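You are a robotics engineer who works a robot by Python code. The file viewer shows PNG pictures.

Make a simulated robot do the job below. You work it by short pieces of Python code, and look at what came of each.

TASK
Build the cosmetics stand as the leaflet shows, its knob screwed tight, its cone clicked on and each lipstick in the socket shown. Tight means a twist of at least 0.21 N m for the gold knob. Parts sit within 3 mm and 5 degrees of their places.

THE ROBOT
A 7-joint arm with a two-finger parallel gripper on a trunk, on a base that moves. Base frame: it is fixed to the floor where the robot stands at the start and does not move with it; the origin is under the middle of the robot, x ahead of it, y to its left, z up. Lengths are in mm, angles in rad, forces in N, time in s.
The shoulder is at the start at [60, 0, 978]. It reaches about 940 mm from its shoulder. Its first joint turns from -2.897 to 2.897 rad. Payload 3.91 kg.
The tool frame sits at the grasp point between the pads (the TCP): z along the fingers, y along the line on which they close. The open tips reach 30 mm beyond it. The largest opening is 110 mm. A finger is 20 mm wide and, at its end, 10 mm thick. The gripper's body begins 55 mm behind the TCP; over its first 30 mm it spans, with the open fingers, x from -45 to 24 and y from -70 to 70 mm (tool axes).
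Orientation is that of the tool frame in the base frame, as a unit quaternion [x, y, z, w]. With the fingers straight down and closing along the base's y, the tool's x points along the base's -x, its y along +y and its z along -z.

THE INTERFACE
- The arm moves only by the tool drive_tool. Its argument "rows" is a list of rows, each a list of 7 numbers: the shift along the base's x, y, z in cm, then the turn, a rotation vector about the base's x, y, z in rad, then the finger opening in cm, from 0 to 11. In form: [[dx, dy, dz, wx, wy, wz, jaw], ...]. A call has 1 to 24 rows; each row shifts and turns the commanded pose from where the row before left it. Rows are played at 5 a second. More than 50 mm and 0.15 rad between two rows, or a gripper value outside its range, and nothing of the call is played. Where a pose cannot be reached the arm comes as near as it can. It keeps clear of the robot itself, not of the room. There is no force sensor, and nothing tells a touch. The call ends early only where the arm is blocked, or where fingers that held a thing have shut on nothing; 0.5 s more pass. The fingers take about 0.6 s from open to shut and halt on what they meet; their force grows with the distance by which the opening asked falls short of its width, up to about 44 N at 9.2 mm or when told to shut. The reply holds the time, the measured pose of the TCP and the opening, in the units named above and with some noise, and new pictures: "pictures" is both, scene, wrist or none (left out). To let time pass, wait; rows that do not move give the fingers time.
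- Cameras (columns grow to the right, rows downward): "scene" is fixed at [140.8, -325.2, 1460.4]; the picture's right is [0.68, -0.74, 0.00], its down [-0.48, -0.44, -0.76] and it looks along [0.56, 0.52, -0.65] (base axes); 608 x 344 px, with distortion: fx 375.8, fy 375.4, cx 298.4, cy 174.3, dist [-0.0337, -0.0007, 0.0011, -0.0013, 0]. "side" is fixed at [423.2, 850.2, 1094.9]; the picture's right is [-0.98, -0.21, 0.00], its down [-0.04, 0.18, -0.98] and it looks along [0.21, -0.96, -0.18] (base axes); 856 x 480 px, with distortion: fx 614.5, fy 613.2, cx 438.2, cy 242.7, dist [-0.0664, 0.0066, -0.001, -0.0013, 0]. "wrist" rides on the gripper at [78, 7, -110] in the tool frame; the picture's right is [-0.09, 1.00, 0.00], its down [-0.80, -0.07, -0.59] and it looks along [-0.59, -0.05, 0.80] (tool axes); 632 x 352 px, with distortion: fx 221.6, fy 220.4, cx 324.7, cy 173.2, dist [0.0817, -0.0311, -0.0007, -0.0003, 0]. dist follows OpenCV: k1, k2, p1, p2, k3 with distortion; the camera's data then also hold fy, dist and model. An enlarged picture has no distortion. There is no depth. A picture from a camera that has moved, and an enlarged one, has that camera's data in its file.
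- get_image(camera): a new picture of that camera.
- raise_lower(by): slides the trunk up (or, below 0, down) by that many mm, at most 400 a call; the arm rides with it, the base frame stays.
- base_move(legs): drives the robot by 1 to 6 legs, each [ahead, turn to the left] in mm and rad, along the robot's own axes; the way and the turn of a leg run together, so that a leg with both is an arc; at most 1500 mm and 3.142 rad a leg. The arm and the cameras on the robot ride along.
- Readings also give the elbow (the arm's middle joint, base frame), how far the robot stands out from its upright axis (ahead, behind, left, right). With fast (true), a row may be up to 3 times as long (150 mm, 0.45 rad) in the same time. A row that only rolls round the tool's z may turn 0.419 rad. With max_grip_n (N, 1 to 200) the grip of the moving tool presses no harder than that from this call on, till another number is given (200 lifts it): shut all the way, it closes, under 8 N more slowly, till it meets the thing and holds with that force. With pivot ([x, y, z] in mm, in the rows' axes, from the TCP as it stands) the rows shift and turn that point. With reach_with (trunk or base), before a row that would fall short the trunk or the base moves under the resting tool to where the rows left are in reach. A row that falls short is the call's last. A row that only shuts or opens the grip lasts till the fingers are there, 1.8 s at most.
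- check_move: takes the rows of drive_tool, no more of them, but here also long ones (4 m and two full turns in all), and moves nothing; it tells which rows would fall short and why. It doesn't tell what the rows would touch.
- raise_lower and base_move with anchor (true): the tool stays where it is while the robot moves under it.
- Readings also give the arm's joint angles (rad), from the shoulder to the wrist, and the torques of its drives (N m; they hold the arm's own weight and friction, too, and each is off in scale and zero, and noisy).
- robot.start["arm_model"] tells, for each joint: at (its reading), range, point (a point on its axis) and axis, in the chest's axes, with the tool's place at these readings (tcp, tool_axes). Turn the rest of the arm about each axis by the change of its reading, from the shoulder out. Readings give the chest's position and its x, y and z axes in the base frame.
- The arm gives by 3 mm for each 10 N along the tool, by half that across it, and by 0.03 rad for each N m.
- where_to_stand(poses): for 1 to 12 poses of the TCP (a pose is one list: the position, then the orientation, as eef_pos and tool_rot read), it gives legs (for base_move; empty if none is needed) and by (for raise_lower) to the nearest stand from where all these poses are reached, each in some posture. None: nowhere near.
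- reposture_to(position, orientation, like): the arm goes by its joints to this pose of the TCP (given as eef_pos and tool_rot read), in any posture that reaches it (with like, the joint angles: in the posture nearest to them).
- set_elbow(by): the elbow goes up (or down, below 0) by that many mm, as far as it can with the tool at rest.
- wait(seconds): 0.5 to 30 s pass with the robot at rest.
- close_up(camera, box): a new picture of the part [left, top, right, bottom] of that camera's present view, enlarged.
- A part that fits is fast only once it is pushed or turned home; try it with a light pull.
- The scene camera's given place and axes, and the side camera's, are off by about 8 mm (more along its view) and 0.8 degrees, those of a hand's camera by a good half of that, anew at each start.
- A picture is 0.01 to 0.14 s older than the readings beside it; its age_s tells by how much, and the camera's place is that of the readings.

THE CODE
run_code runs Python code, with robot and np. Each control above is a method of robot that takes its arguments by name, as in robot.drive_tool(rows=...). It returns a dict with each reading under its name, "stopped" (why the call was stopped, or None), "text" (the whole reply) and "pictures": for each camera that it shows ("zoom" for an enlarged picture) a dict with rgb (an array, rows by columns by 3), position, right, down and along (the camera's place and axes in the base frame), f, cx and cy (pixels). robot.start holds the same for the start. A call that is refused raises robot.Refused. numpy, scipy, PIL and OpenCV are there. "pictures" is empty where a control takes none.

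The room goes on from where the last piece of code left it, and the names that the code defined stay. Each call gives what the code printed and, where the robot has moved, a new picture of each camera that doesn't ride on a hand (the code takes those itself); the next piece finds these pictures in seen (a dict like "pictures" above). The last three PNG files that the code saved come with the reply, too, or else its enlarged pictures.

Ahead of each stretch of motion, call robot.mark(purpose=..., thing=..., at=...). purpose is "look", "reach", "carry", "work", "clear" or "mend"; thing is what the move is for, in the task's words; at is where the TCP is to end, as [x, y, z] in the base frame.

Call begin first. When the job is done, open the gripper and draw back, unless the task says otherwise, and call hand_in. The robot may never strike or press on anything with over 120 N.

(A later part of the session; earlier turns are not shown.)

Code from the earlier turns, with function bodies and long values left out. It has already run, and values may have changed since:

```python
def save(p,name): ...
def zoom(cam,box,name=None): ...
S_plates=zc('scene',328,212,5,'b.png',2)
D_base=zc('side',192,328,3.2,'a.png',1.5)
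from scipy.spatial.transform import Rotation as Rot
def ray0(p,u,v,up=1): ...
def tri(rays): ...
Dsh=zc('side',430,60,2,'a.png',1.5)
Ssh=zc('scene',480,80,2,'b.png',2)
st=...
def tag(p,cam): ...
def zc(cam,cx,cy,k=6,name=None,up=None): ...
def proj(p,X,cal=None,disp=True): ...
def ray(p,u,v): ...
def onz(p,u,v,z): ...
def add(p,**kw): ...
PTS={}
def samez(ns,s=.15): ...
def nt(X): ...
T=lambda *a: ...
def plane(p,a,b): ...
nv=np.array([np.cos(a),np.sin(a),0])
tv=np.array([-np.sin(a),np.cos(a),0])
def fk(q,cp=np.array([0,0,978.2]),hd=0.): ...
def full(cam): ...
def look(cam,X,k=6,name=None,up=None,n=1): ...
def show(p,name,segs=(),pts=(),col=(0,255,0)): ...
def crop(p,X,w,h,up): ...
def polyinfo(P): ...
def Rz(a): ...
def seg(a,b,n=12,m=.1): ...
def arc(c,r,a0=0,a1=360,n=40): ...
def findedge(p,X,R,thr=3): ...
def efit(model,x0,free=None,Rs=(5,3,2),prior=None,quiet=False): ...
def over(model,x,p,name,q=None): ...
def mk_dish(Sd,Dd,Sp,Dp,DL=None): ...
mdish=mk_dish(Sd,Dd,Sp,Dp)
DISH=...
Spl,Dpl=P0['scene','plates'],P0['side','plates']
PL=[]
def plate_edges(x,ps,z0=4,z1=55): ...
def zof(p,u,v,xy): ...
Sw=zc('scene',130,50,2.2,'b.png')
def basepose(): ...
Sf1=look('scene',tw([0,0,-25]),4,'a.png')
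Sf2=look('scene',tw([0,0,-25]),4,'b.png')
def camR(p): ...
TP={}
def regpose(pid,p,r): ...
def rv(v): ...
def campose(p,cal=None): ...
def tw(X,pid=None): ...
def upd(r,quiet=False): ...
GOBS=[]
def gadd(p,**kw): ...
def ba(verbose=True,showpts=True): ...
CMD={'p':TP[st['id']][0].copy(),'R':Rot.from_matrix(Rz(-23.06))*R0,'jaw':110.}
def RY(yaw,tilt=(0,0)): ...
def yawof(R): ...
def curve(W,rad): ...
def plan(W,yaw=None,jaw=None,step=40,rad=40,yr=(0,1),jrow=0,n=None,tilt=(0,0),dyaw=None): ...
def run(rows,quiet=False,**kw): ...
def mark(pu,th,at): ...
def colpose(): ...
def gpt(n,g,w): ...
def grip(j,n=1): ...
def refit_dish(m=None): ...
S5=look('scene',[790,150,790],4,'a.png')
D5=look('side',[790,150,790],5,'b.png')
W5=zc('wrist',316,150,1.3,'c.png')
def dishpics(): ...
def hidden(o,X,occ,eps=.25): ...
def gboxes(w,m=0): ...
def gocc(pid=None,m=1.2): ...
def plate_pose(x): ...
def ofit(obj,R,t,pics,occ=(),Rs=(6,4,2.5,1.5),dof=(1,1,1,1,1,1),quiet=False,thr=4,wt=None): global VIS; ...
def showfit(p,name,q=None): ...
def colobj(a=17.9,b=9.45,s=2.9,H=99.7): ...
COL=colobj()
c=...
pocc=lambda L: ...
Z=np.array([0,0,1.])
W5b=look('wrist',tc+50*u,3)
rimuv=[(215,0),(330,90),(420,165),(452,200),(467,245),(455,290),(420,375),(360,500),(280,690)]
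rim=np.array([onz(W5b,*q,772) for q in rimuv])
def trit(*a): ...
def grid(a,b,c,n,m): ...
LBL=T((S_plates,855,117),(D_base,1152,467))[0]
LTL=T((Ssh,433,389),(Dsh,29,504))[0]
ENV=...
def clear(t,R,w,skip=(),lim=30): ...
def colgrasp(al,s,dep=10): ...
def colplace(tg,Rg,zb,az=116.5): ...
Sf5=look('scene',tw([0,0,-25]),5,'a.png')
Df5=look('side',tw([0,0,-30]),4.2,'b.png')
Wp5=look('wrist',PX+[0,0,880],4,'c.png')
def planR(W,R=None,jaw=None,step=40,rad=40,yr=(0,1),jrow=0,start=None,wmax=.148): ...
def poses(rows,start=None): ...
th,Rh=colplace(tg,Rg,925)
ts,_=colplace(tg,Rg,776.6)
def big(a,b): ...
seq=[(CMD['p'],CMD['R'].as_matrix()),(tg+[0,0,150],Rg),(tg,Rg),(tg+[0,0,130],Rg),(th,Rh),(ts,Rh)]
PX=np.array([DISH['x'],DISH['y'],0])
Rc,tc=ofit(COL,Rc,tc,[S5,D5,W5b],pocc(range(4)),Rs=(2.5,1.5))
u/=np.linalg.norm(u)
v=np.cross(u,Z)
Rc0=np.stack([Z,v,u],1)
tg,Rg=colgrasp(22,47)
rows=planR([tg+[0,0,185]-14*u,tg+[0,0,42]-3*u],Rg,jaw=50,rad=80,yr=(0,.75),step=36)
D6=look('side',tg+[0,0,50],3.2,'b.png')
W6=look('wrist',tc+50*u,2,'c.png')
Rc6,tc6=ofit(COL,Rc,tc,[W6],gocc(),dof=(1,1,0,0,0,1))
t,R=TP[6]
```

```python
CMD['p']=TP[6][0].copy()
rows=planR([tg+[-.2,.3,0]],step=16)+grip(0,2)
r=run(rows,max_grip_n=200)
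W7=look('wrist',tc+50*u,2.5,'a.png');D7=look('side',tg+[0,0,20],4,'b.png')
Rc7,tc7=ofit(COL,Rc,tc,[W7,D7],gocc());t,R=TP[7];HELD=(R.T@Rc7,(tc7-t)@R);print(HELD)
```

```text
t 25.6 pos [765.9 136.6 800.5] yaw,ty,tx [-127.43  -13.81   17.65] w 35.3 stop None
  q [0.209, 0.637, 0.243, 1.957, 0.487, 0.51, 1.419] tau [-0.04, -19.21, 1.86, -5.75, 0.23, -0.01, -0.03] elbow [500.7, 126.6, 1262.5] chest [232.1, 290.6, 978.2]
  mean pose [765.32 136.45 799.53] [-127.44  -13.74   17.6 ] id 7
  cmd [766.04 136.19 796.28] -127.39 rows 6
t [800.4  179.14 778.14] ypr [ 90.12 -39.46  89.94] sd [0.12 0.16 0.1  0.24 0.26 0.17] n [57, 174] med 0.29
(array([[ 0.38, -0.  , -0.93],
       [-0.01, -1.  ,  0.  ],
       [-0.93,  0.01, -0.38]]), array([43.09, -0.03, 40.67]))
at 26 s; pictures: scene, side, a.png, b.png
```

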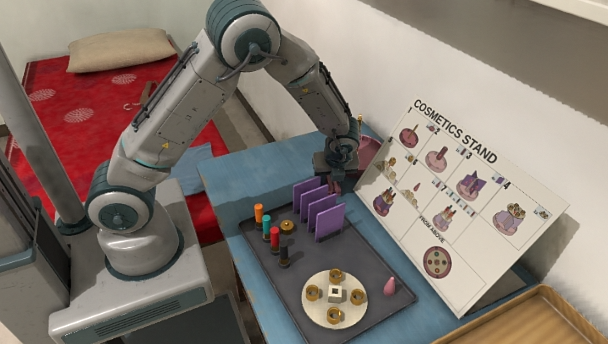

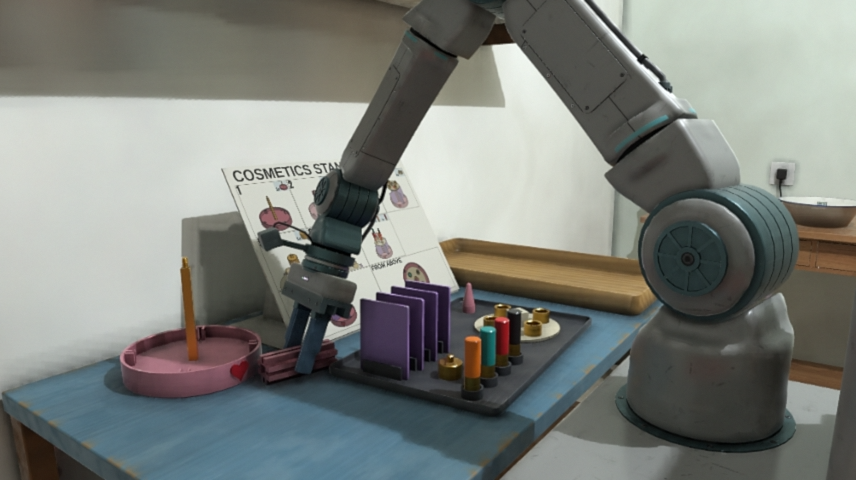

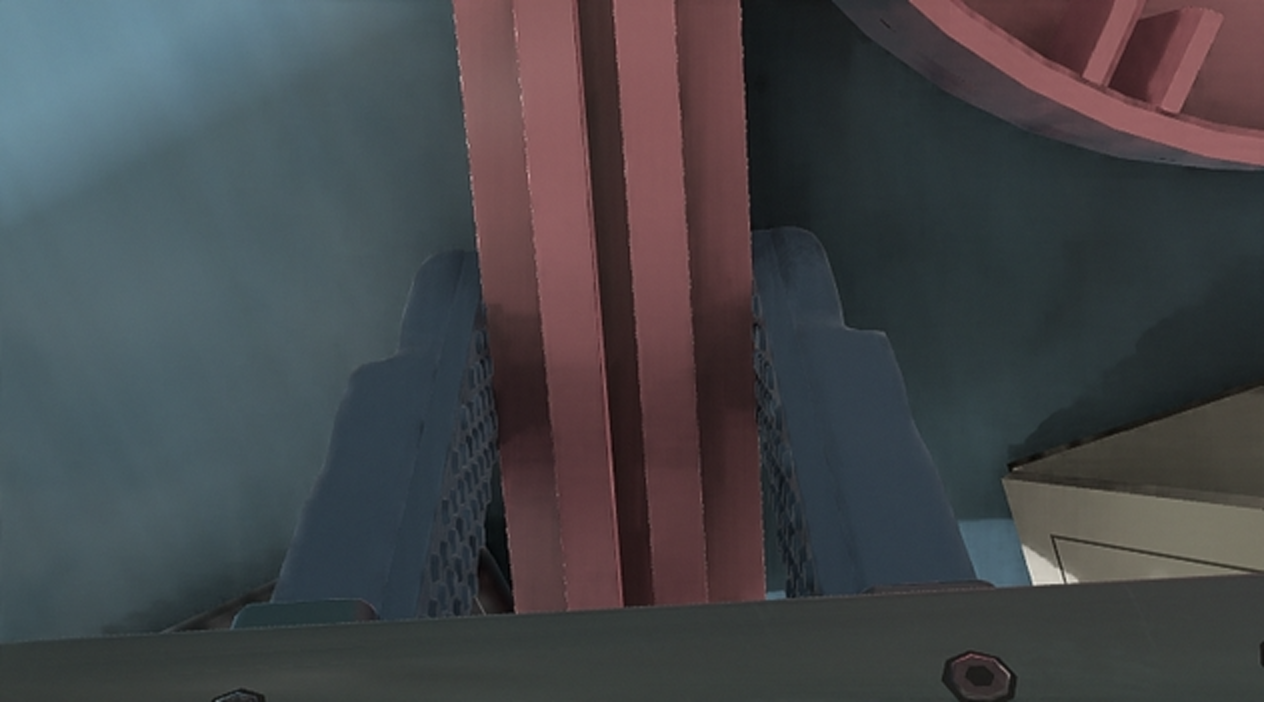

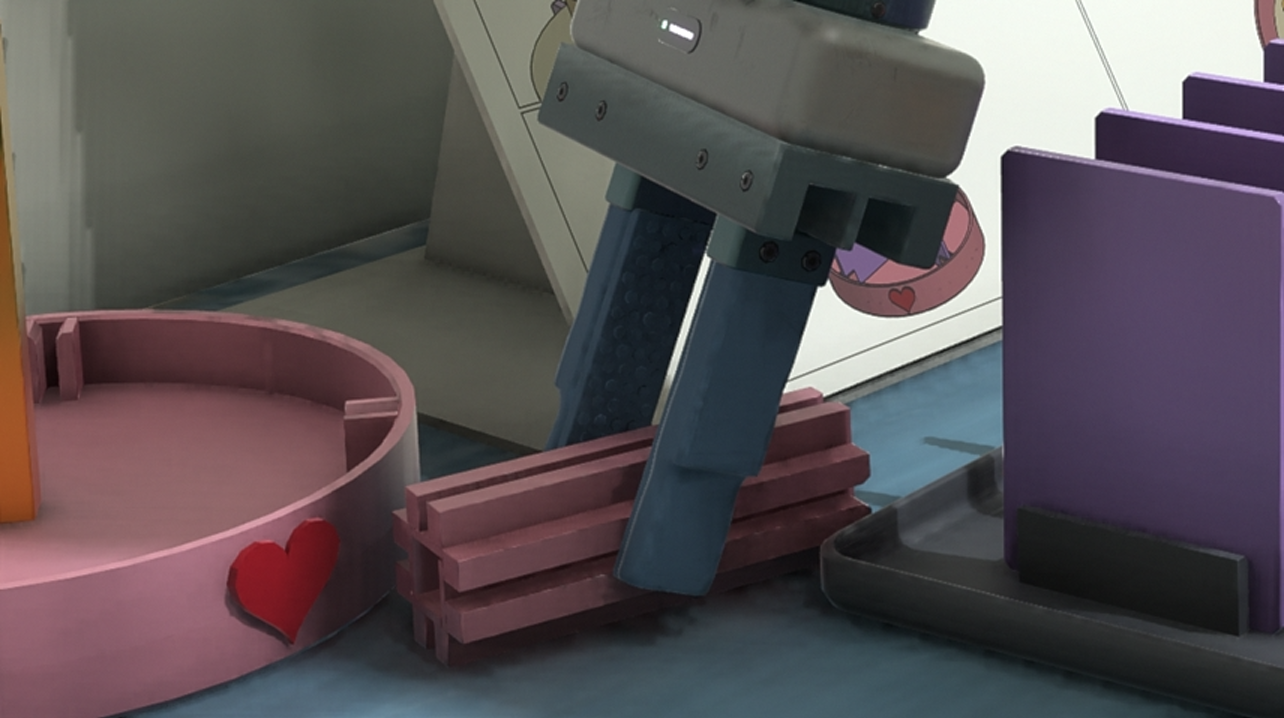

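```python
gadd(D7,s4=(562,92),s3=(601,110),s2=(702,158),s1=(747,180),fMp=(768,251),fMm=(811,261));gadd(W7,s3=(980,677))
gadd(D6,s4=(569,124),s3=(600,136),s2=(681,170),s1=(716,185),fMp=(748,251),fMm=(782,260),post=(102,99));gadd(W6,s1=(72,671),s2=(308,660),s3=(909,629),s4=(1167,615))
ba(True,False)
DISH.update(h=5.87,Ro=90.5,Ri=87.4,rr=74.4,wo=6.4,wi=3.0,zf=776.2,zr=794.2,zt=794.1,x=PTS['post'][0],y=PTS['post'][1],yaw=26.5)
DISH.update(efit(mdish,DISH,Rs=(2,1.5,1.2)));PX=np.array([DISH['x'],DISH['y'],0]);print(PTS['post'])
def tool_for(Rn,tn):
    R=Rn@HELD[0].T;return tn-R@HELD[1],R
th,Rh=tool_for(Rz(DISH['yaw']+90),PX+[0,0,927]);print(th)
c=CMD['p']
rows=planR([c+[8,12,130],th+[-60,10,22],th+[0,0,18],th],Rh,rad=[70,40,18],yr=(.13,.93),step=30)
def heldclear(p,R,lo,hi,lim=30):
    Ro,to=R@HELD[0],p+R@HELD[1];o={}
    for k,P in ENV.items():
        Q=(P-to)@Ro;d=np.linalg.norm(np.maximum(np.maximum(np.array(lo)-Q,Q-hi),0),axis=1).min()
        if d<lim:o[k]=round(float(d),1)
    return o
for p,R in poses(rows): print(p,clear(p,R,36),heldclear(p,R,[-18,-18,0],[18,18,100]))
print(len(rows),robot.check_move(rows=rows[:24])['text'])
```

```text
Traceback (most recent call last):
  File "code33", line 3, in <module>
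    ba(True,False)
    ~~^^^^^^^^^^^^
  File "code22", line 67, in ba
    s=least_squares(res,x0,loss='soft_l1',f_scale=2)
  File "code22", line 60, in res
    t,R=cal['TP'][p['pid']];r.append((pr(p,t+R@gpt(n,g,p['w']))-uv)/s)
                                             ~^~~~~~~~~~~~~~~~
ValueError: matmul: Input operand 1 does not have enough dimensions (has 0, gufunc core with signature (n?,k),(k,m?)->(n?,m?) requires 1)
at 26 s; pictures: none, as the robot has not moved
```

```python
GOBS[:]=[o for o in GOBS if o[1]!='post']
ba(True,False)
DISH.update(h=5.87,Ro=90.5,Ri=87.4,rr=74.4,wo=6.4,wi=3.0,zf=776.2,zr=794.2,zt=794.1,x=PTS['post'][0],y=PTS['post'][1],yaw=26.5)
DISH.update(efit(mdish,DISH,Rs=(2,1.5,1.2)));PX=np.array([DISH['x'],DISH['y'],0]);print(PTS['post'])
Rc7,tc7=ofit(COL,Rc7,tc7,[W7,D7],gocc(),Rs=(2.5,1.5));t,R=TP[7];HELD=(R.T@Rc7,(tc7-t)@R)
def tool_for(Rn,tn):
    R=Rn@HELD[0].T;return tn-R@HELD[1],R
th,Rh=tool_for(Rz(DISH['yaw']+90),PX+[0,0,927]);print(th)
c=CMD['p']
rows=planR([c+[8,12,130],th+[-60,10,22],th+[0,0,18],th],Rh,rad=[70,40,18],yr=(.13,.93),step=30)
def heldclear(p,R,lo,hi,lim=30):
    Ro,to=R@HELD[0],p+R@HELD[1];o={}
    for k,P in ENV.items():
        Q=(P-to)@Ro;d=np.linalg.norm(np.maximum(np.maximum(np.array(lo)-Q,Q-hi),0),axis=1).min()
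        if d<lim:o[k]=round(float(d),1)
    return o
for p,R in poses(rows): print(p,clear(p,R,36),heldclear(p,R,[-18,-18,0],[18,18,100]))
print(len(rows),robot.check_move(rows=rows[:24])['text'])
```

```text
scene [-5.21  0.13 -5.87  4.81 -0.17 -0.39] +- [0.8  0.72 0.74 0.85 1.02 0.8 ]
side [ -1.21   2.39  -4.29 -11.81  -0.77   2.56] +- [0.77 0.85 0.62 1.02 0.97 0.71]
wrist [-1.28 -0.83 -4.8  -0.34  6.44 -8.46] +- [0.09 0.2  0.27 1.06 0.87 0.86]
{'sx': 23.29, 'sy1': 45.99, 'sy2': 25.25, 'sz': -64.12, 'fx': 5.5, 'fy': 16.44, 'fz': -48.65, 'lx': 24.6, 'ly': 6.51, 'lz': -88.06}
[0, 1, 2, 3, 4, 5, 6, 7]
[[-0.14 -0.21  0.11 -0.63  0.15 -0.4 ]
 [ 0.43  0.09  0.05  0.11  0.   -0.37]
 [-0.02  0.16 -0.3   0.28 -0.69  0.09]
 [ 0.37  0.08  0.18 -0.1   1.3   0.71]
 [-0.25 -0.12 -0.35 -0.05 -0.57  0.11]
 [-0.51  0.01 -0.04  0.66  0.05  0.27]
 [ 0.09 -0.08  0.47  0.09  0.13 -0.14]
 [ 0.04  0.04 -0.09  0.12 -0.03 -0.06]]
res side 0 sockF [0.16 2.27]
res side 3 tPm [ 4.53 -4.12]
res side 3 tMp [-5.48  1.05]
x=914.32(0.04) y=160.68(0.05) yaw=26.60(0.05) h=5.87(0.03) zf=775.70(0.15) zr=793.69(0.04) Ro=90.54(0.06) Ri=87.44(0.08) rr=74.57(0.06) wo=6.42(0.08) zt=793.55(0.04) wi=3.00(50.00) | n 633 med 0.19
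[914.27 160.79 918.75]
t [800.39 179.06 777.91] ypr [ 90.07 -39.5   89.9 ] sd [0.1  0.14 0.1  0.24 0.27 0.16] n [58, 172] med 0.29
[904.81 179.9  982.16]
[766.12 136.31 797.56] {'rim': ('tip-', 19.4), 'dish': ('tip+', 25.3), 'plate0': ('body', 14.3), 'plate1': ('back', 28.2), 'table': ('tip+', 5.8)} {'rim': 0.0, 'dish': 7.8}
[766.44 136.79 802.76] {'rim': ('tip-', 21.8), 'dish': ('tip+', 24.1), 'plate0': ('body', 16.8), 'table': ('tip+', 11.0)} {'rim': 0.0, 'dish': 7.5}
[767.03 137.67 812.31] {'rim': ('tip-', 26.3), 'dish': ('tip+', 24.2), 'plate0': ('body', 21.3), 'table': ('tip+', 20.6)} {'rim': 0.9, 'dish': 7.0}
[767.86 138.92 825.92] {'dish': ('tip+', 23.3), 'plate0': ('body', 28.2)} {'rim': 15.1, 'dish': 6.8}
[768.9  140.47 842.72] {} {'dish': 8.8}
[770.13 142.25 861.46] {} {'dish': 22.4}
[772.32 144.54 880.55] {} {}
[776.02 147.6  899.29] {} {}
[781.42 151.52 917.45] {} {}
[788.74 156.38 934.69] {} {}
[798.03 162.21 950.62] {} {}
[809.18 168.9  964.94] {} {}
[821.32 176.01 978.24] {} {}
[835.07 182.15 990.34] {} {}
[851.86 185.74 999.08] {} {}
[ 870.32  185.54 1002.29] {} {'post': 26.8}
[ 886.98  182.87 1001.35] {} {'post': 24.7}
[899.46 180.79 996.83] {} {'post': 21.7}
[904.09 180.02 988.62] {} {'post': 14.1}
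[904.76 179.91 983.45] {} {'post': 8.9}
[904.81 179.9  982.16] {} {'post': 7.6}
21 every row is in reach
at 26 s; pictures: scene, side
```

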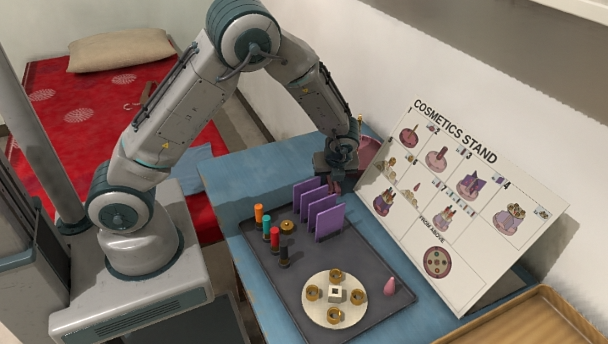

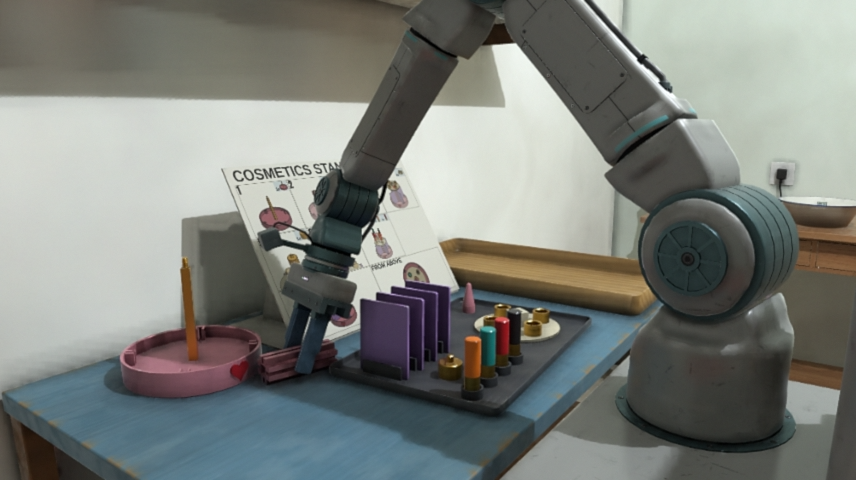

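```python
rows=planR([c+[3,6,130],th+[-60,10,22],th+[0,0,18],th],Rh,rad=[70,40,18],yr=(.15,.93),step=28)+grip(0)
mark('carry','column',th-[0,0,151]);r=run(rows)
def colview(k=6):
    t,R=TP[st['id']];Ro,to=R@HELD[0],t+R@HELD[1]
    ps=[look('scene',to+[0,0,35],6,n=2),look('side',to+[0,0,35],5,n=2),look('wrist',to+[0,0,30],2.2)]
    Ro,to=ofit(COL,Ro,to,ps[:2],gocc()+[(R,t,[60,-14,-148],[110,30,-100])]);return Ro,to,ps
Ro,to,ps=colview();t,R=TP[st['id']];print((to-t)@R,HELD[1])
for p,n_ in zip(ps,'abc'): showfit(p,n_+'.png')
```

```text
t 30.4 pos [905.1 179.8 983.9] yaw,ty,tx [-79.39 -24.07 -65.34] w 35.3 stop None
  q [-0.81, 0.653, -0.356, 1.667, -1.295, 0.932, 2.166] tau [0.29, -21.05, -2.44, -7.28, -0.69, 0.6, -0.19] elbow [531.0, 356.4, 1258.9] chest [232.1, 290.7, 978.0]
  mean pose [904.6  180.2  984.48] [-79.44 -24.09 -65.33] id 8
  cmd [904.81 179.9  982.16] -79.46 rows 23
t [914.39 161.26 928.6 ] ypr [115.94   0.07  -0.04] sd [0.09 0.12 0.09 0.12 0.15 0.29] n [210, 69] med 0.27
[43.55  0.38 40.99] [42.92  0.   40.75]
at 30 s; pictures: scene, side, a.png, b.png, c.png
```

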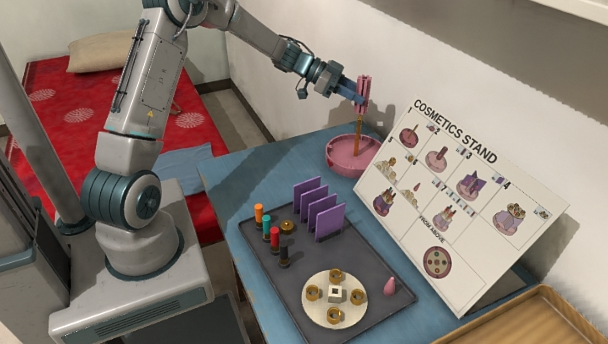

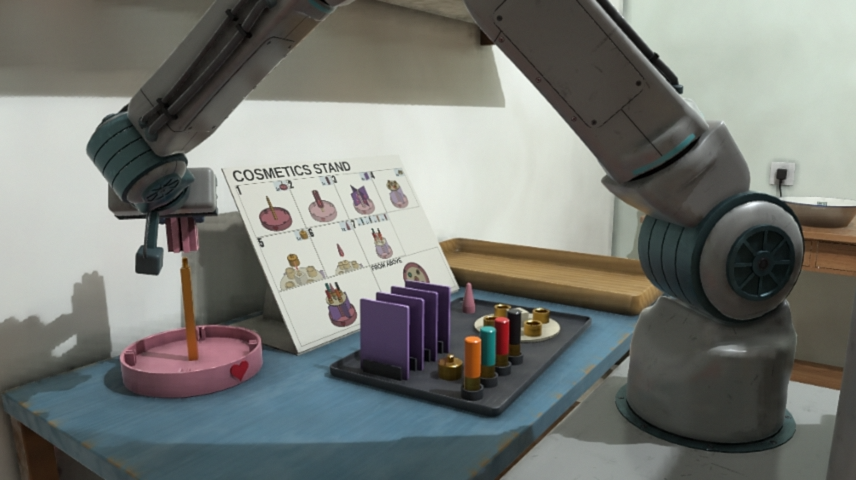

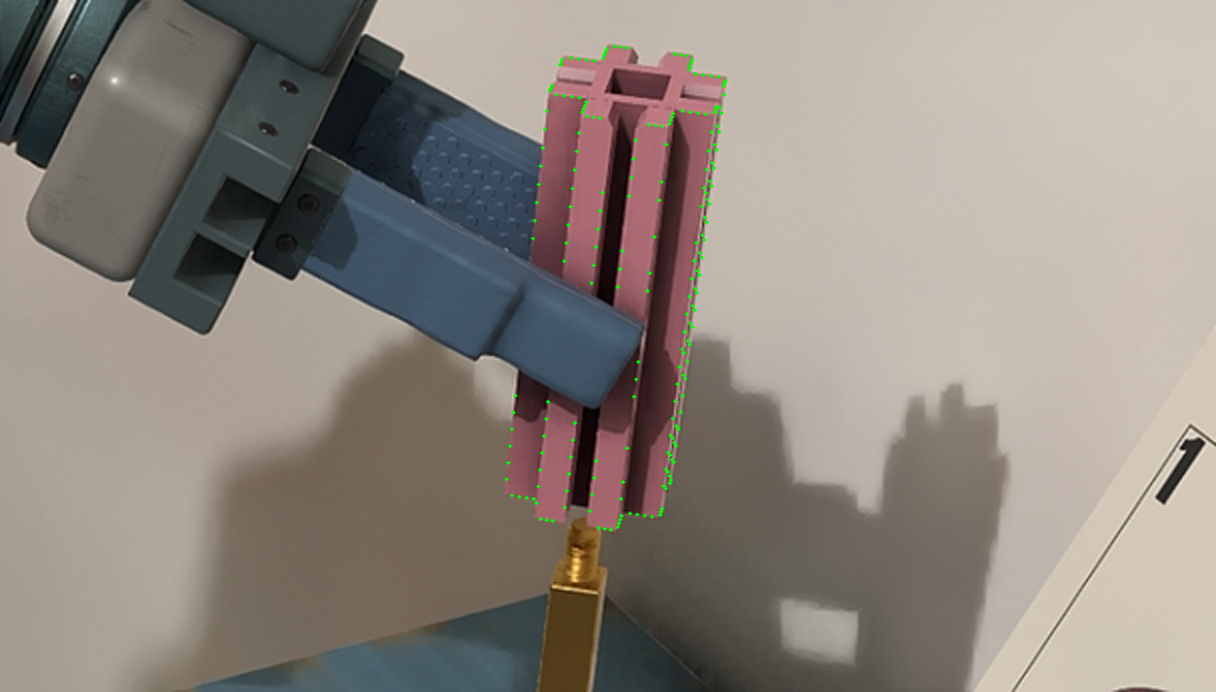

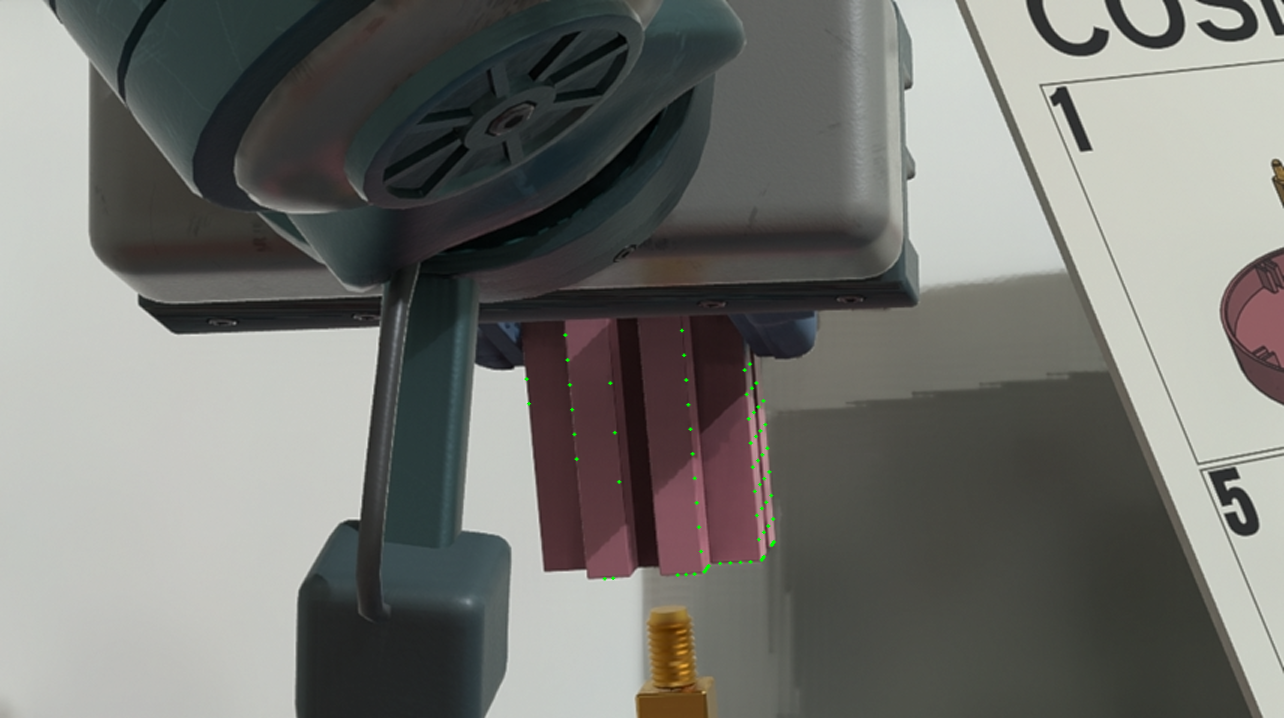

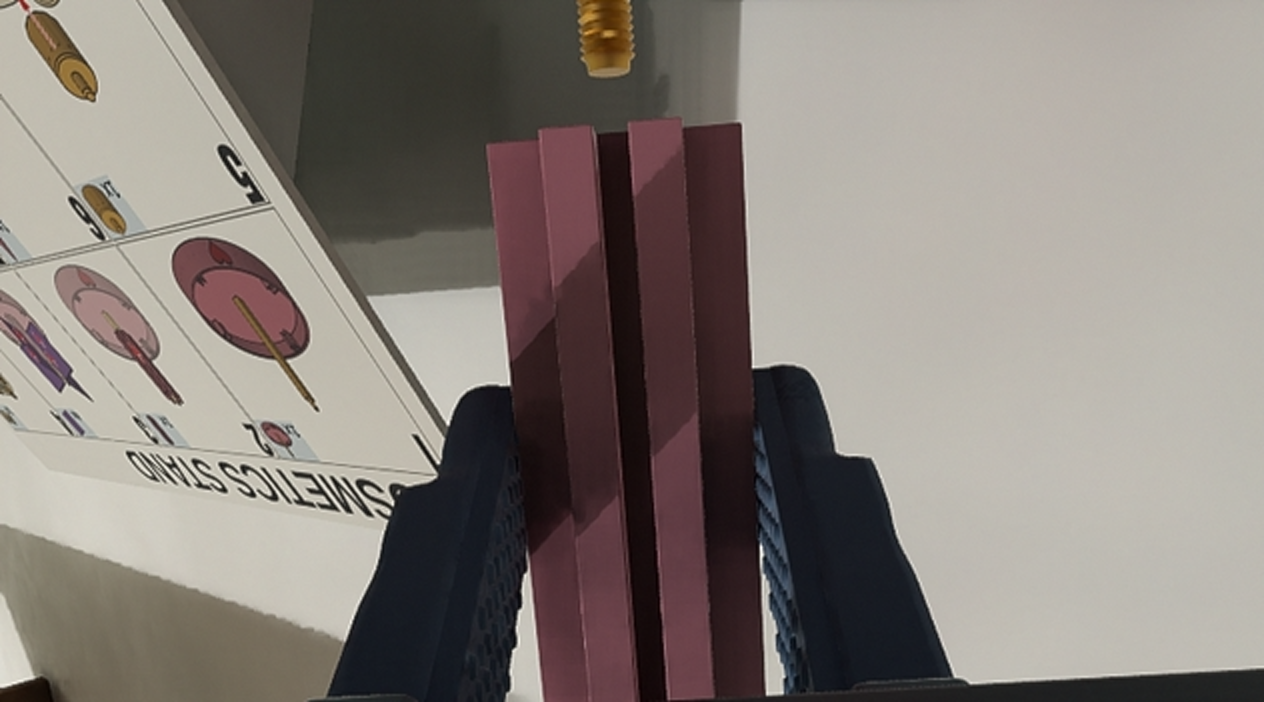

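```python
gadd(ps[0],fMm=(308,204),fMp=(286,243),b1=(267,129),b2=(289,87));add(ps[2],post=(609,72))
print('camera low point',T((full('scene'),302,99.5),(full('side'),157,275)))
d=PX-to;d[2]=0
rows=planR([CMD['p']+d+[0,0,-8],CMD['p']+d+[0,0,-50]],step=9,rad=5)
r=run(rows)
Ro,to,ps=colview();t,R=TP[st['id']];print((to-t)@R,HELD[1])
for p,n_ in zip(ps,'ab'): showfit(p,n_+'.png')
```

```text
camera low point (array([839.03, 311.68, 937.29]), array([0.93, 0.93]))
t 32.2 pos [904.5 179.3 932.9] yaw,ty,tx [-79.39 -24.07 -65.34] w 35.3 stop None
  q [-0.815, 0.738, -0.367, 1.689, -1.335, 0.899, 2.286] tau [0.21, -21.8, -3.3, -7.11, -0.76, 0.75, 0.0] elbow [549.8, 369.2, 1237.2] chest [232.2, 290.8, 978.0]
  mean pose [904.4  179.3  933.05] [-79.39 -24.07 -65.39] id 9
  cmd [904.74 179.32 932.16] -79.46 rows 8
t [914.01 160.42 878.19] ypr [115.94   0.06   0.09] sd [0.1  0.13 0.12 0.13 0.16 0.31] n [213, 66] med 0.28
[42.69  0.33 40.45] [42.92  0.   40.75]
at 32 s; pictures: scene, side, a.png, b.png
```

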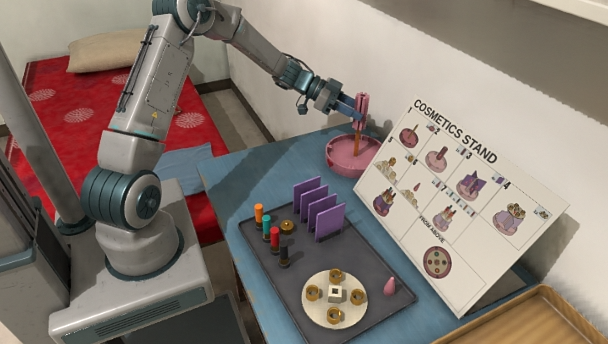

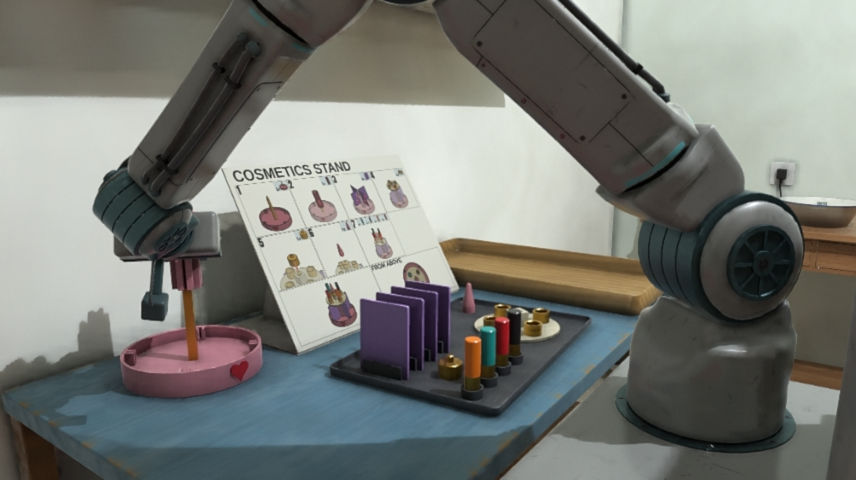

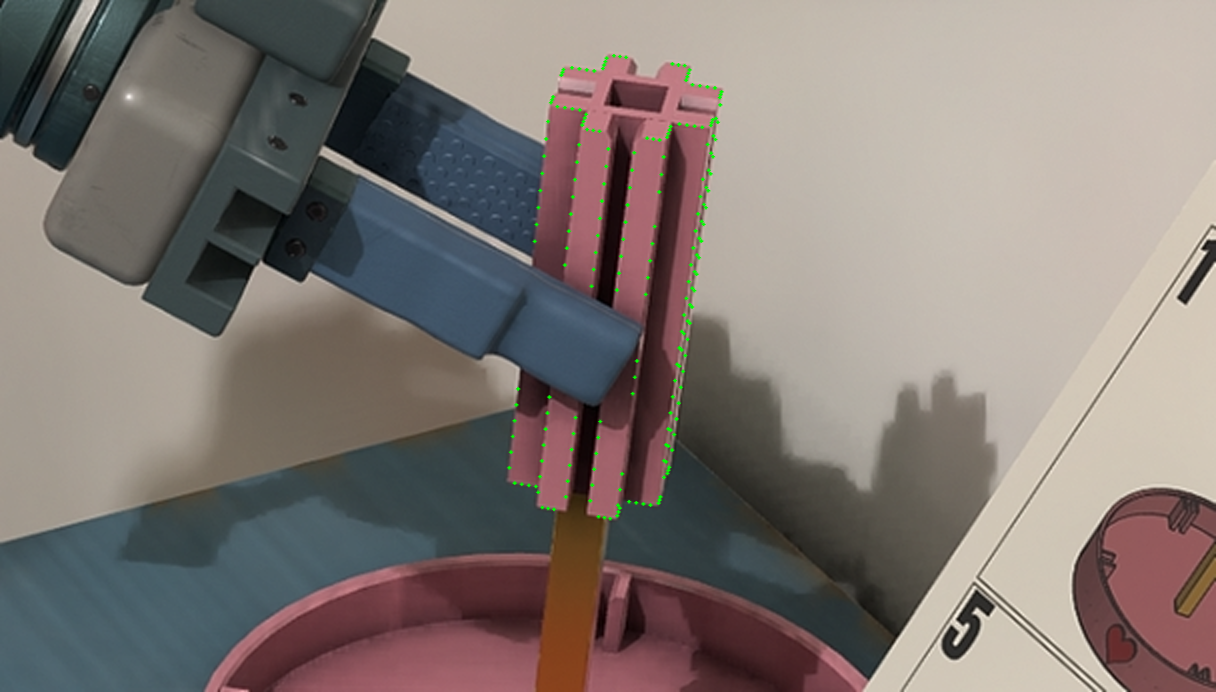

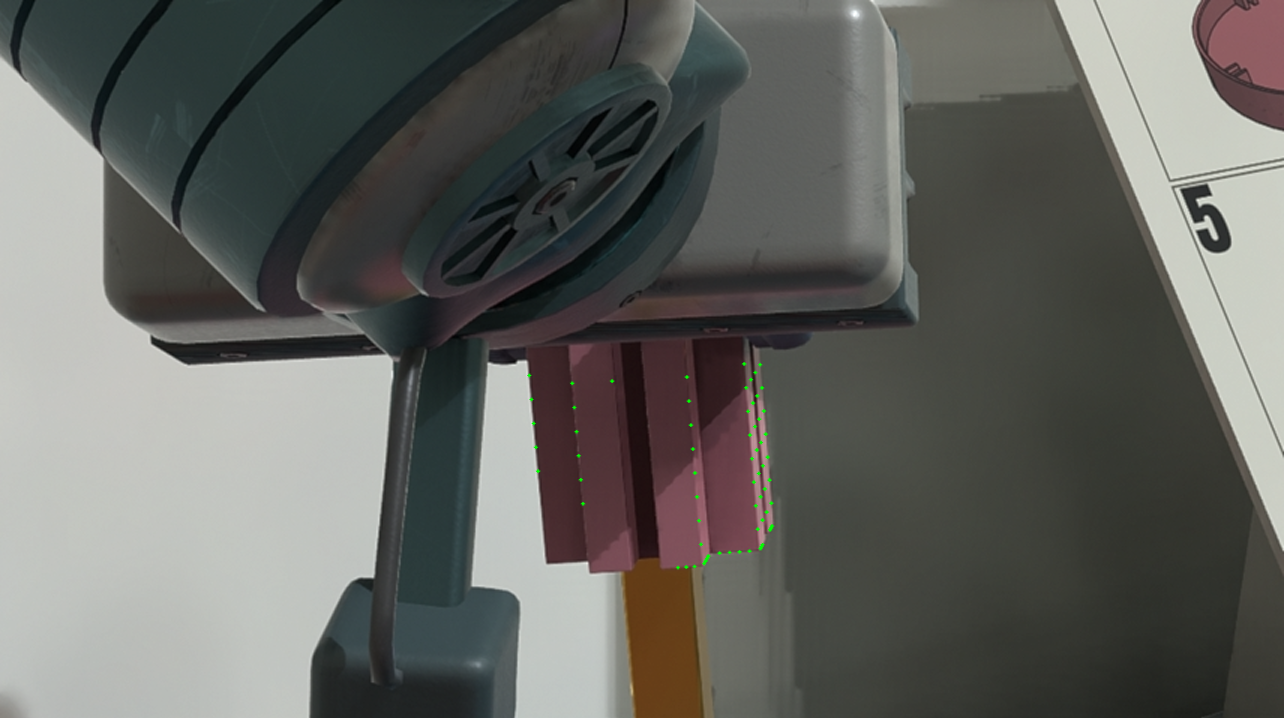

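```python
rows=planR([CMD['p']+[.15,.15,-(to[2]-775.9)]],step=18)
r=run(rows)
Ro,to,ps=colview();t,R=TP[st['id']];print((to-t)@R,HELD[1])
for p,n_ in zip(ps,'abc'): showfit(p,n_+'.png')
```

```text
t 34.2 pos [905.8 179.6 831. ] yaw,ty,tx [-79.51 -23.91 -65.45] w 35.3 stop None
  q [-0.822, 0.942, -0.375, 1.672, -1.398, 0.852, 2.505] tau [-0.05, -22.4, -3.27, -6.51, -0.55, 0.75, -0.09] elbow [590.6, 388.3, 1174.6] chest [232.1, 290.7, 978.1]
  mean pose [905.2  179.93 831.59] [-79.47 -23.98 -65.47] id 10
  cmd [904.89 179.47 829.87] -79.46 rows 8
t [914.65 160.72 775.76] ypr [115.96   0.15   0.02] sd [0.1  0.15 0.1  0.14 0.16 0.34] n [213, 49] med 0.38
[43.52  0.07 40.99] [42.92  0.   40.75]
at 34 s; pictures: scene, side, a.png, b.png, c.png
```

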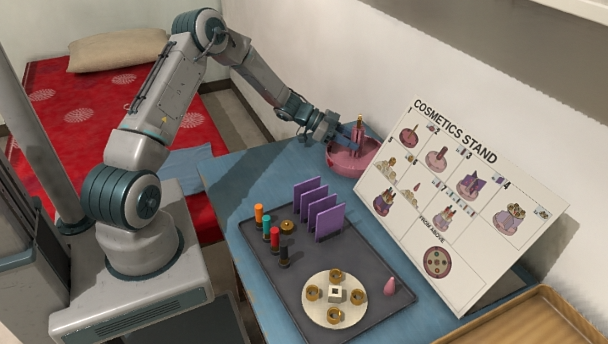

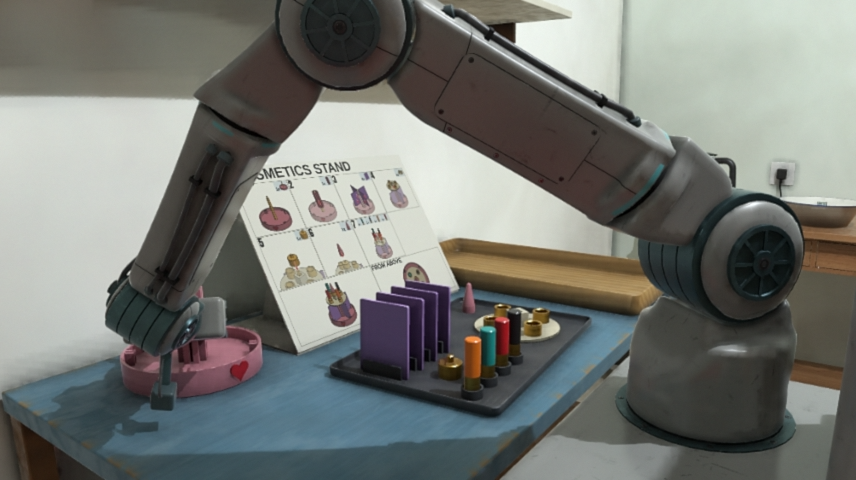

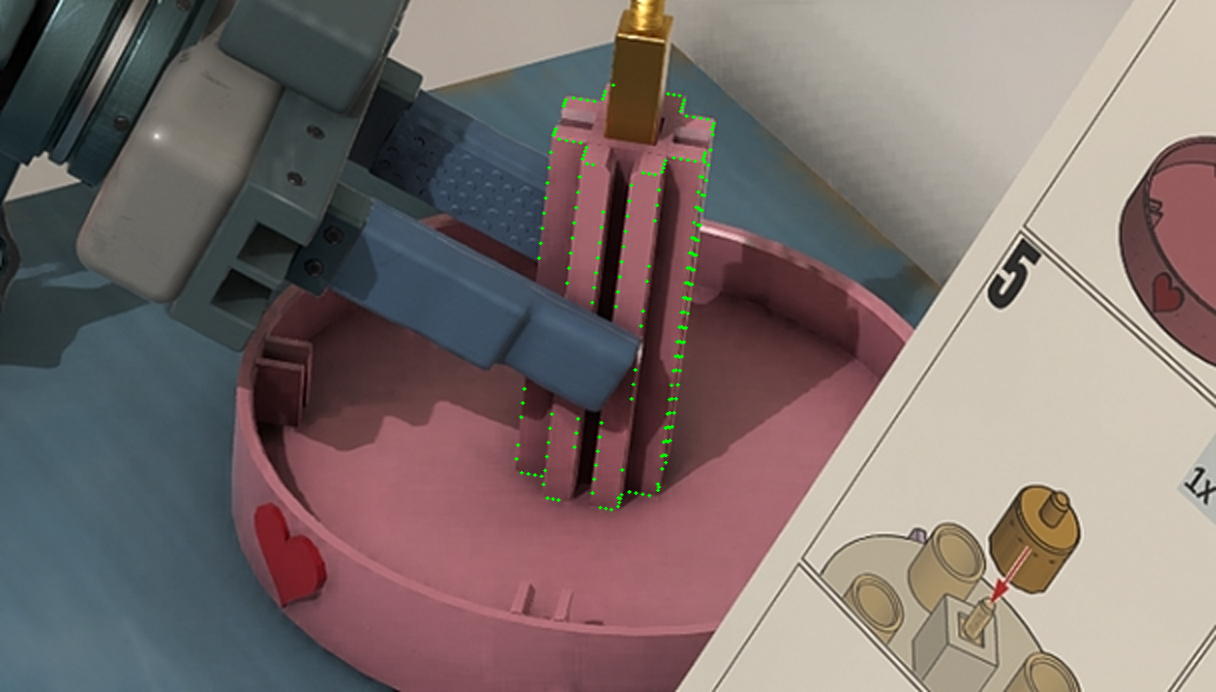

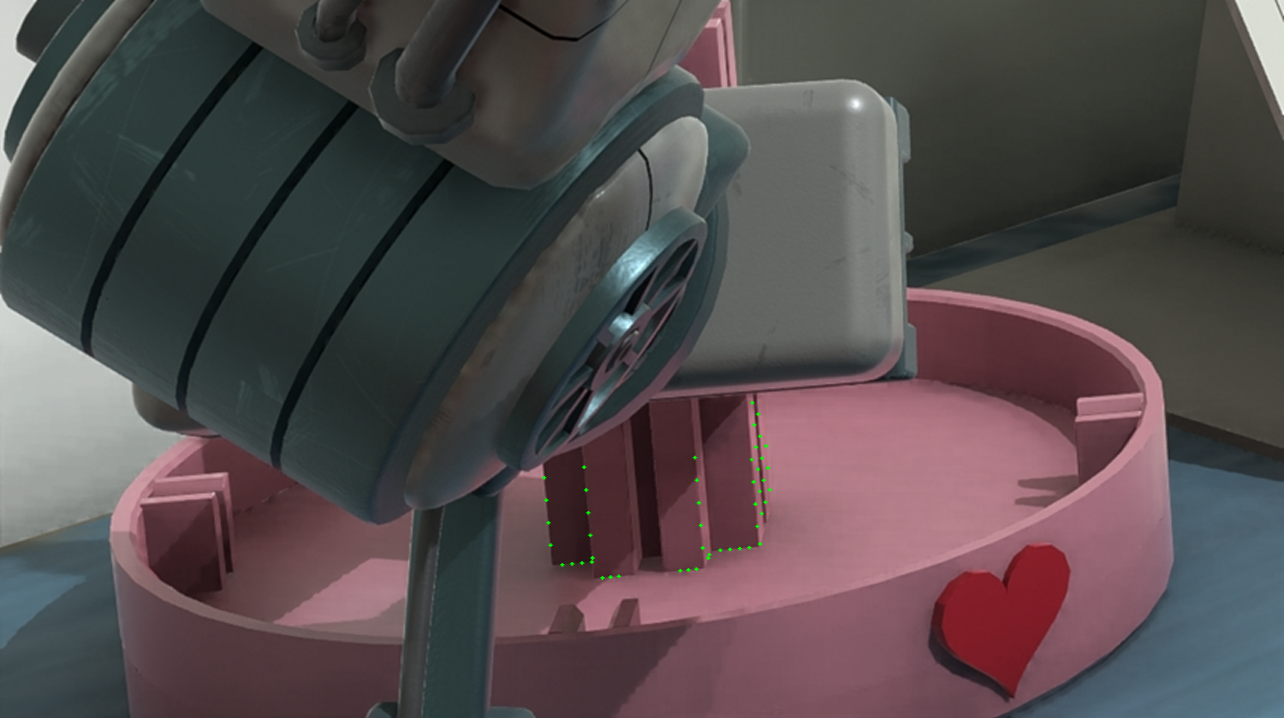

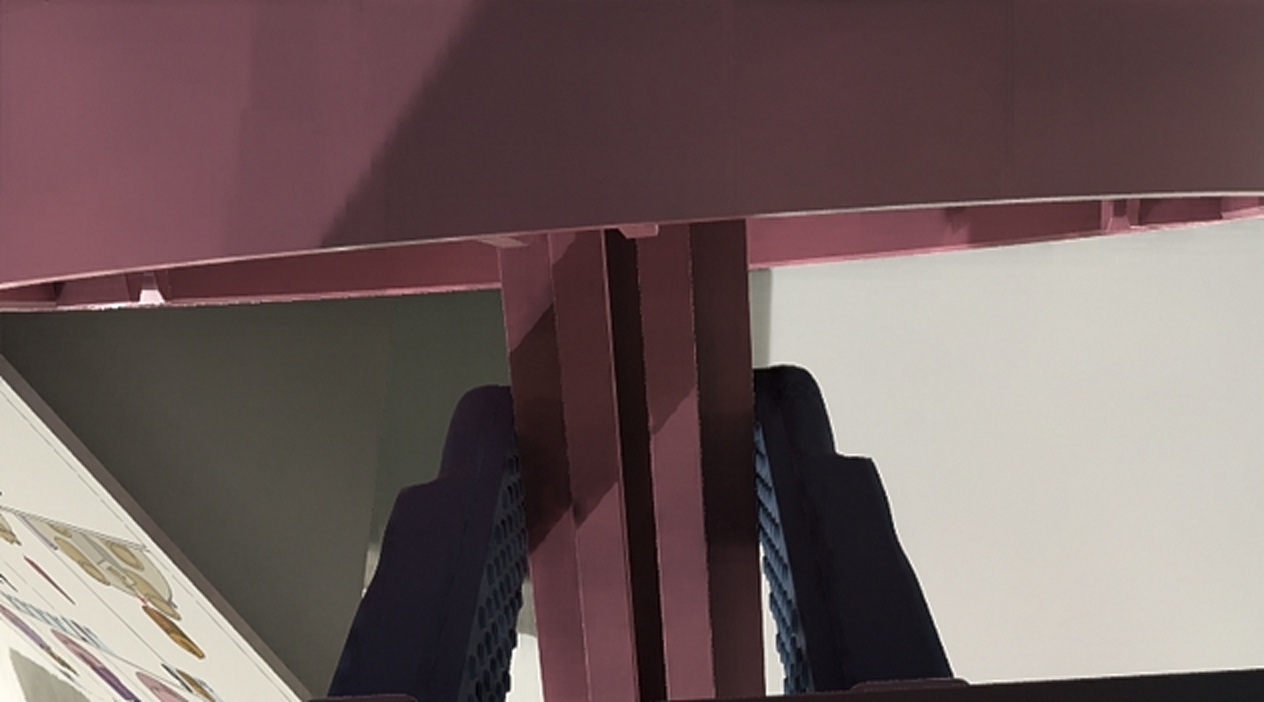

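```python
gadd(ps[0],fMm=(334,236),fMp=(314,266),b1=(296,178),b2=(316,131));ba(False)
for i in range(4): PL[i]=efit(lambda x:plate_edges(x,[Spl,Dpl]),PL[i],Rs=(3,2,1.5))
def plate_grasp(i):
    R,t=plate_pose(PL[i]);g=t+R@[0,0,-88];g[2]=t[2]+1;return g
def az(a,r=1): return r*np.array([np.cos(np.radians(a)),np.sin(np.radians(a)),0])
ENV['column']=np.concatenate([E@Rz(26.6).T+PX+[0,0,775.8] for E in COL['edges']])
g=plate_grasp(0);c=CMD['p']
CMD_jaw=CMD['jaw'];CMD['jaw']=52
rows=grip(52)+planR([c+az(116.6,62)+[0,0,45],[760,215,975],g+[0,0,100],g+[0,0,41]],RY(PL[0]['yaw']-.08),jaw=20,jrow=9,rad=[30,70,50],yr=(.2,.9),step=36);CMD['jaw']=CMD_jaw
for (p,R),q in zip(poses(rows),rows): print(p,clear(p,R,q[6]*10))
print(len(rows),robot.check_move(rows=rows[:24])['text'])
```

```text
x=652.28(0.07) y=124.58(0.07) z=863.15(0.04) yaw=-18.04(0.15) lean=1.44(0.30) L=74.81(0.16) th=4.14(0.16) | n 135 med 0.12
x=641.14(0.06) y=90.29(0.07) z=863.20(0.04) yaw=-17.96(0.13) lean=1.74(0.27) L=74.87(0.15) th=4.02(0.15) | n 135 med 0.07
x=630.06(0.06) y=55.99(0.07) z=863.23(0.04) yaw=-17.92(0.13) lean=1.82(0.27) L=74.91(0.15) th=4.04(0.14) | n 133 med 0.06
x=618.94(0.07) y=21.72(0.07) z=863.25(0.04) yaw=-17.91(0.17) lean=1.91(0.30) L=74.87(0.17) th=4.01(0.14) | n 133 med 0.09
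[904.89 179.47 829.87] {'post': ('tip-', 25.5), 'column': ('tip+', 7.9), 'table': ('cam', -2.6)}
[904.02 181.2  831.27] {'post': ('tip-', 25.5), 'column': ('tip+', 7.9), 'table': ('cam', -1.2)}
[900.53 188.17 836.93] {'post': ('tip-', 25.5), 'column': ('tip+', 7.9), 'table': ('cam', 4.4)}
[894.25 200.72 847.11] {'post': ('tip-', 28.6), 'column': ('tip+', 8.6), 'table': ('cam', 14.6)}
[885.35 217.79 861.29] {'column': ('tip+', 21.5), 'table': ('cam', 28.8)}
[869.45 230.45 880.32] {}
[847.73 229.91 899.99] {}
[825.5  226.13 919.  ] {}
[803.08 221.99 937.68] {}
[779.25 214.71 953.34] {}
[754.38 203.36 964.21] {}
[729.65 188.33 969.54] {}
[706.15 170.57 969.54] {}
[683.54 151.91 966.59] {}
[664.19 135.95 954.6 ] {}
[654.94 128.31 934.29] {}
[653.05 126.76 917.16] {'plate0': ('tip-', 24.9)}
[652.96 126.69 907.54] {'plate0': ('tip-', 16.0), 'plate1': ('tip-', 23.1)}
[652.96 126.69 905.15] {'plate0': ('tip-', 14.0), 'plate1': ('tip-', 21.7)}
19 every row is in reach
at 34 s; pictures: scene, side
```

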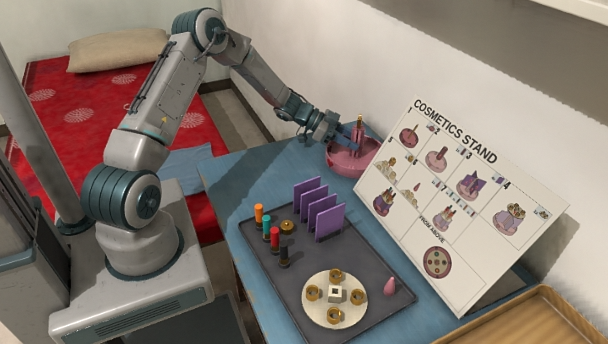

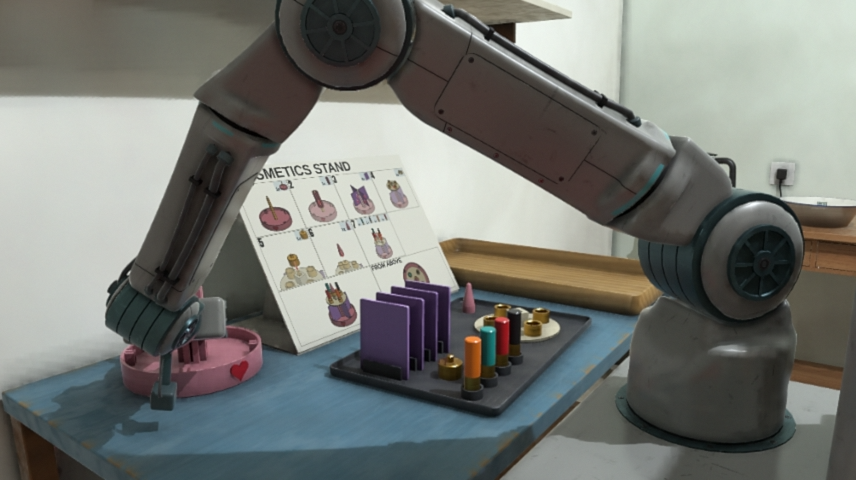

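```python
e=c+az(116.6,45)+[0,0,36];mark('clear','column',e)
CMD['jaw']=52;run(grip(52)+planR([e],step=26),True)
mark('reach','purple plate',g)
rows=planR([[790,225,965],g+[0,0,112],g+[0,0,-1]],RY(PL[0]['yaw']-.08),jaw=24,jrow=3,rad=[70,50],yr=(0,.75),step=34)
print([clear(p,R,q[6]*10,lim=15) for (p,R),q in zip(poses(rows),rows)])
r=run(rows)
def boxedges(a,b,n=(14,2,18),m=.08):
    E=[]
    for k in range(3):
        if n[k]<3: continue
        for s in np.ndindex(2,2):
            p=np.array(a,float);o=[j for j in range(3) if j!=k]
            for j,ss in zip(o,s): p[j]=b[j] if ss else a[j]
            q=p.copy();q[k]=b[k];E.append(seg(p,q,n[k],m))
    return E
PH=99.5
PLATE=dict(boxes=[([-37.45,-2,-PH],[37.45,2,0])],edges=boxedges([-37.45,-2,-PH],[37.45,2,0]))
W=look('wrist',g,2.5);S=look('scene',g,5)
Rp,tp=ofit(PLATE,*plate_pose(PL[0]),[W],gocc(),dof=(1,1,0,0,0,0));t,R=TP[st['id']];print((tp-t)@R,(tp+Rp@[0,0,-88]-t)@R)
showfit(W,'a.png');show(S,'b.png')
dp=dishpics();CR,Ct=ofit(COL,Rz(26.3),PX+[0,0,775.8],dp,[(Rz(26.6),PX,[-6.5,-6.5,775],[6.5,6.5,920])]);showfit(dp[3],'c.png')
```

```text
[{}, {}, {}, {}, {}, {}, {}, {}, {}, {}, {}, {}, {}, {'plate0': ('tip-', 9.8)}, {'plate0': ('tip-', 9.6), 'plate1': ('fing-', 13.7)}, {'plate0': ('fing-', 9.6), 'plate1': ('fing-', 9.3)}, {'plate0': ('fing-', 9.6), 'plate1': ('fing-', 9.2)}]
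t 39.5 pos [652.9 126.5 863.7] yaw,ty,tx [-18.19   0.02  -0.11] w 24.4 stop None
  q [-0.017, 0.314, 0.024, 2.189, -0.019, 0.637, -0.031] tau [-0.21, -14.7, 0.33, -6.04, 0.0, 0.04, -0.02] elbow [429.4, 210.1, 1327.6] chest [232.2, 290.6, 978.0]
  mean pose [653.41 127.09 863.81] [-18.12  -0.02  -0.2 ] id 12
  cmd [652.96 126.69 863.15] -18.12 rows 17
t [652.61 124.35 863.15] ypr [-18.03  -0.45   1.37] sd [0.61 0.25] n [54] med 0.25
[-0.09 -2.85  0.67] [ 0.03 -0.36 88.63]
t [914.37 160.97 776.19] ypr [26.15  0.01  0.04] sd [0.08 0.11 0.06 0.08 0.07 0.18] n [210, 131, 180, 115] med 0.33
at 39 s; pictures: scene, side, a.png, b.png, c.png
```

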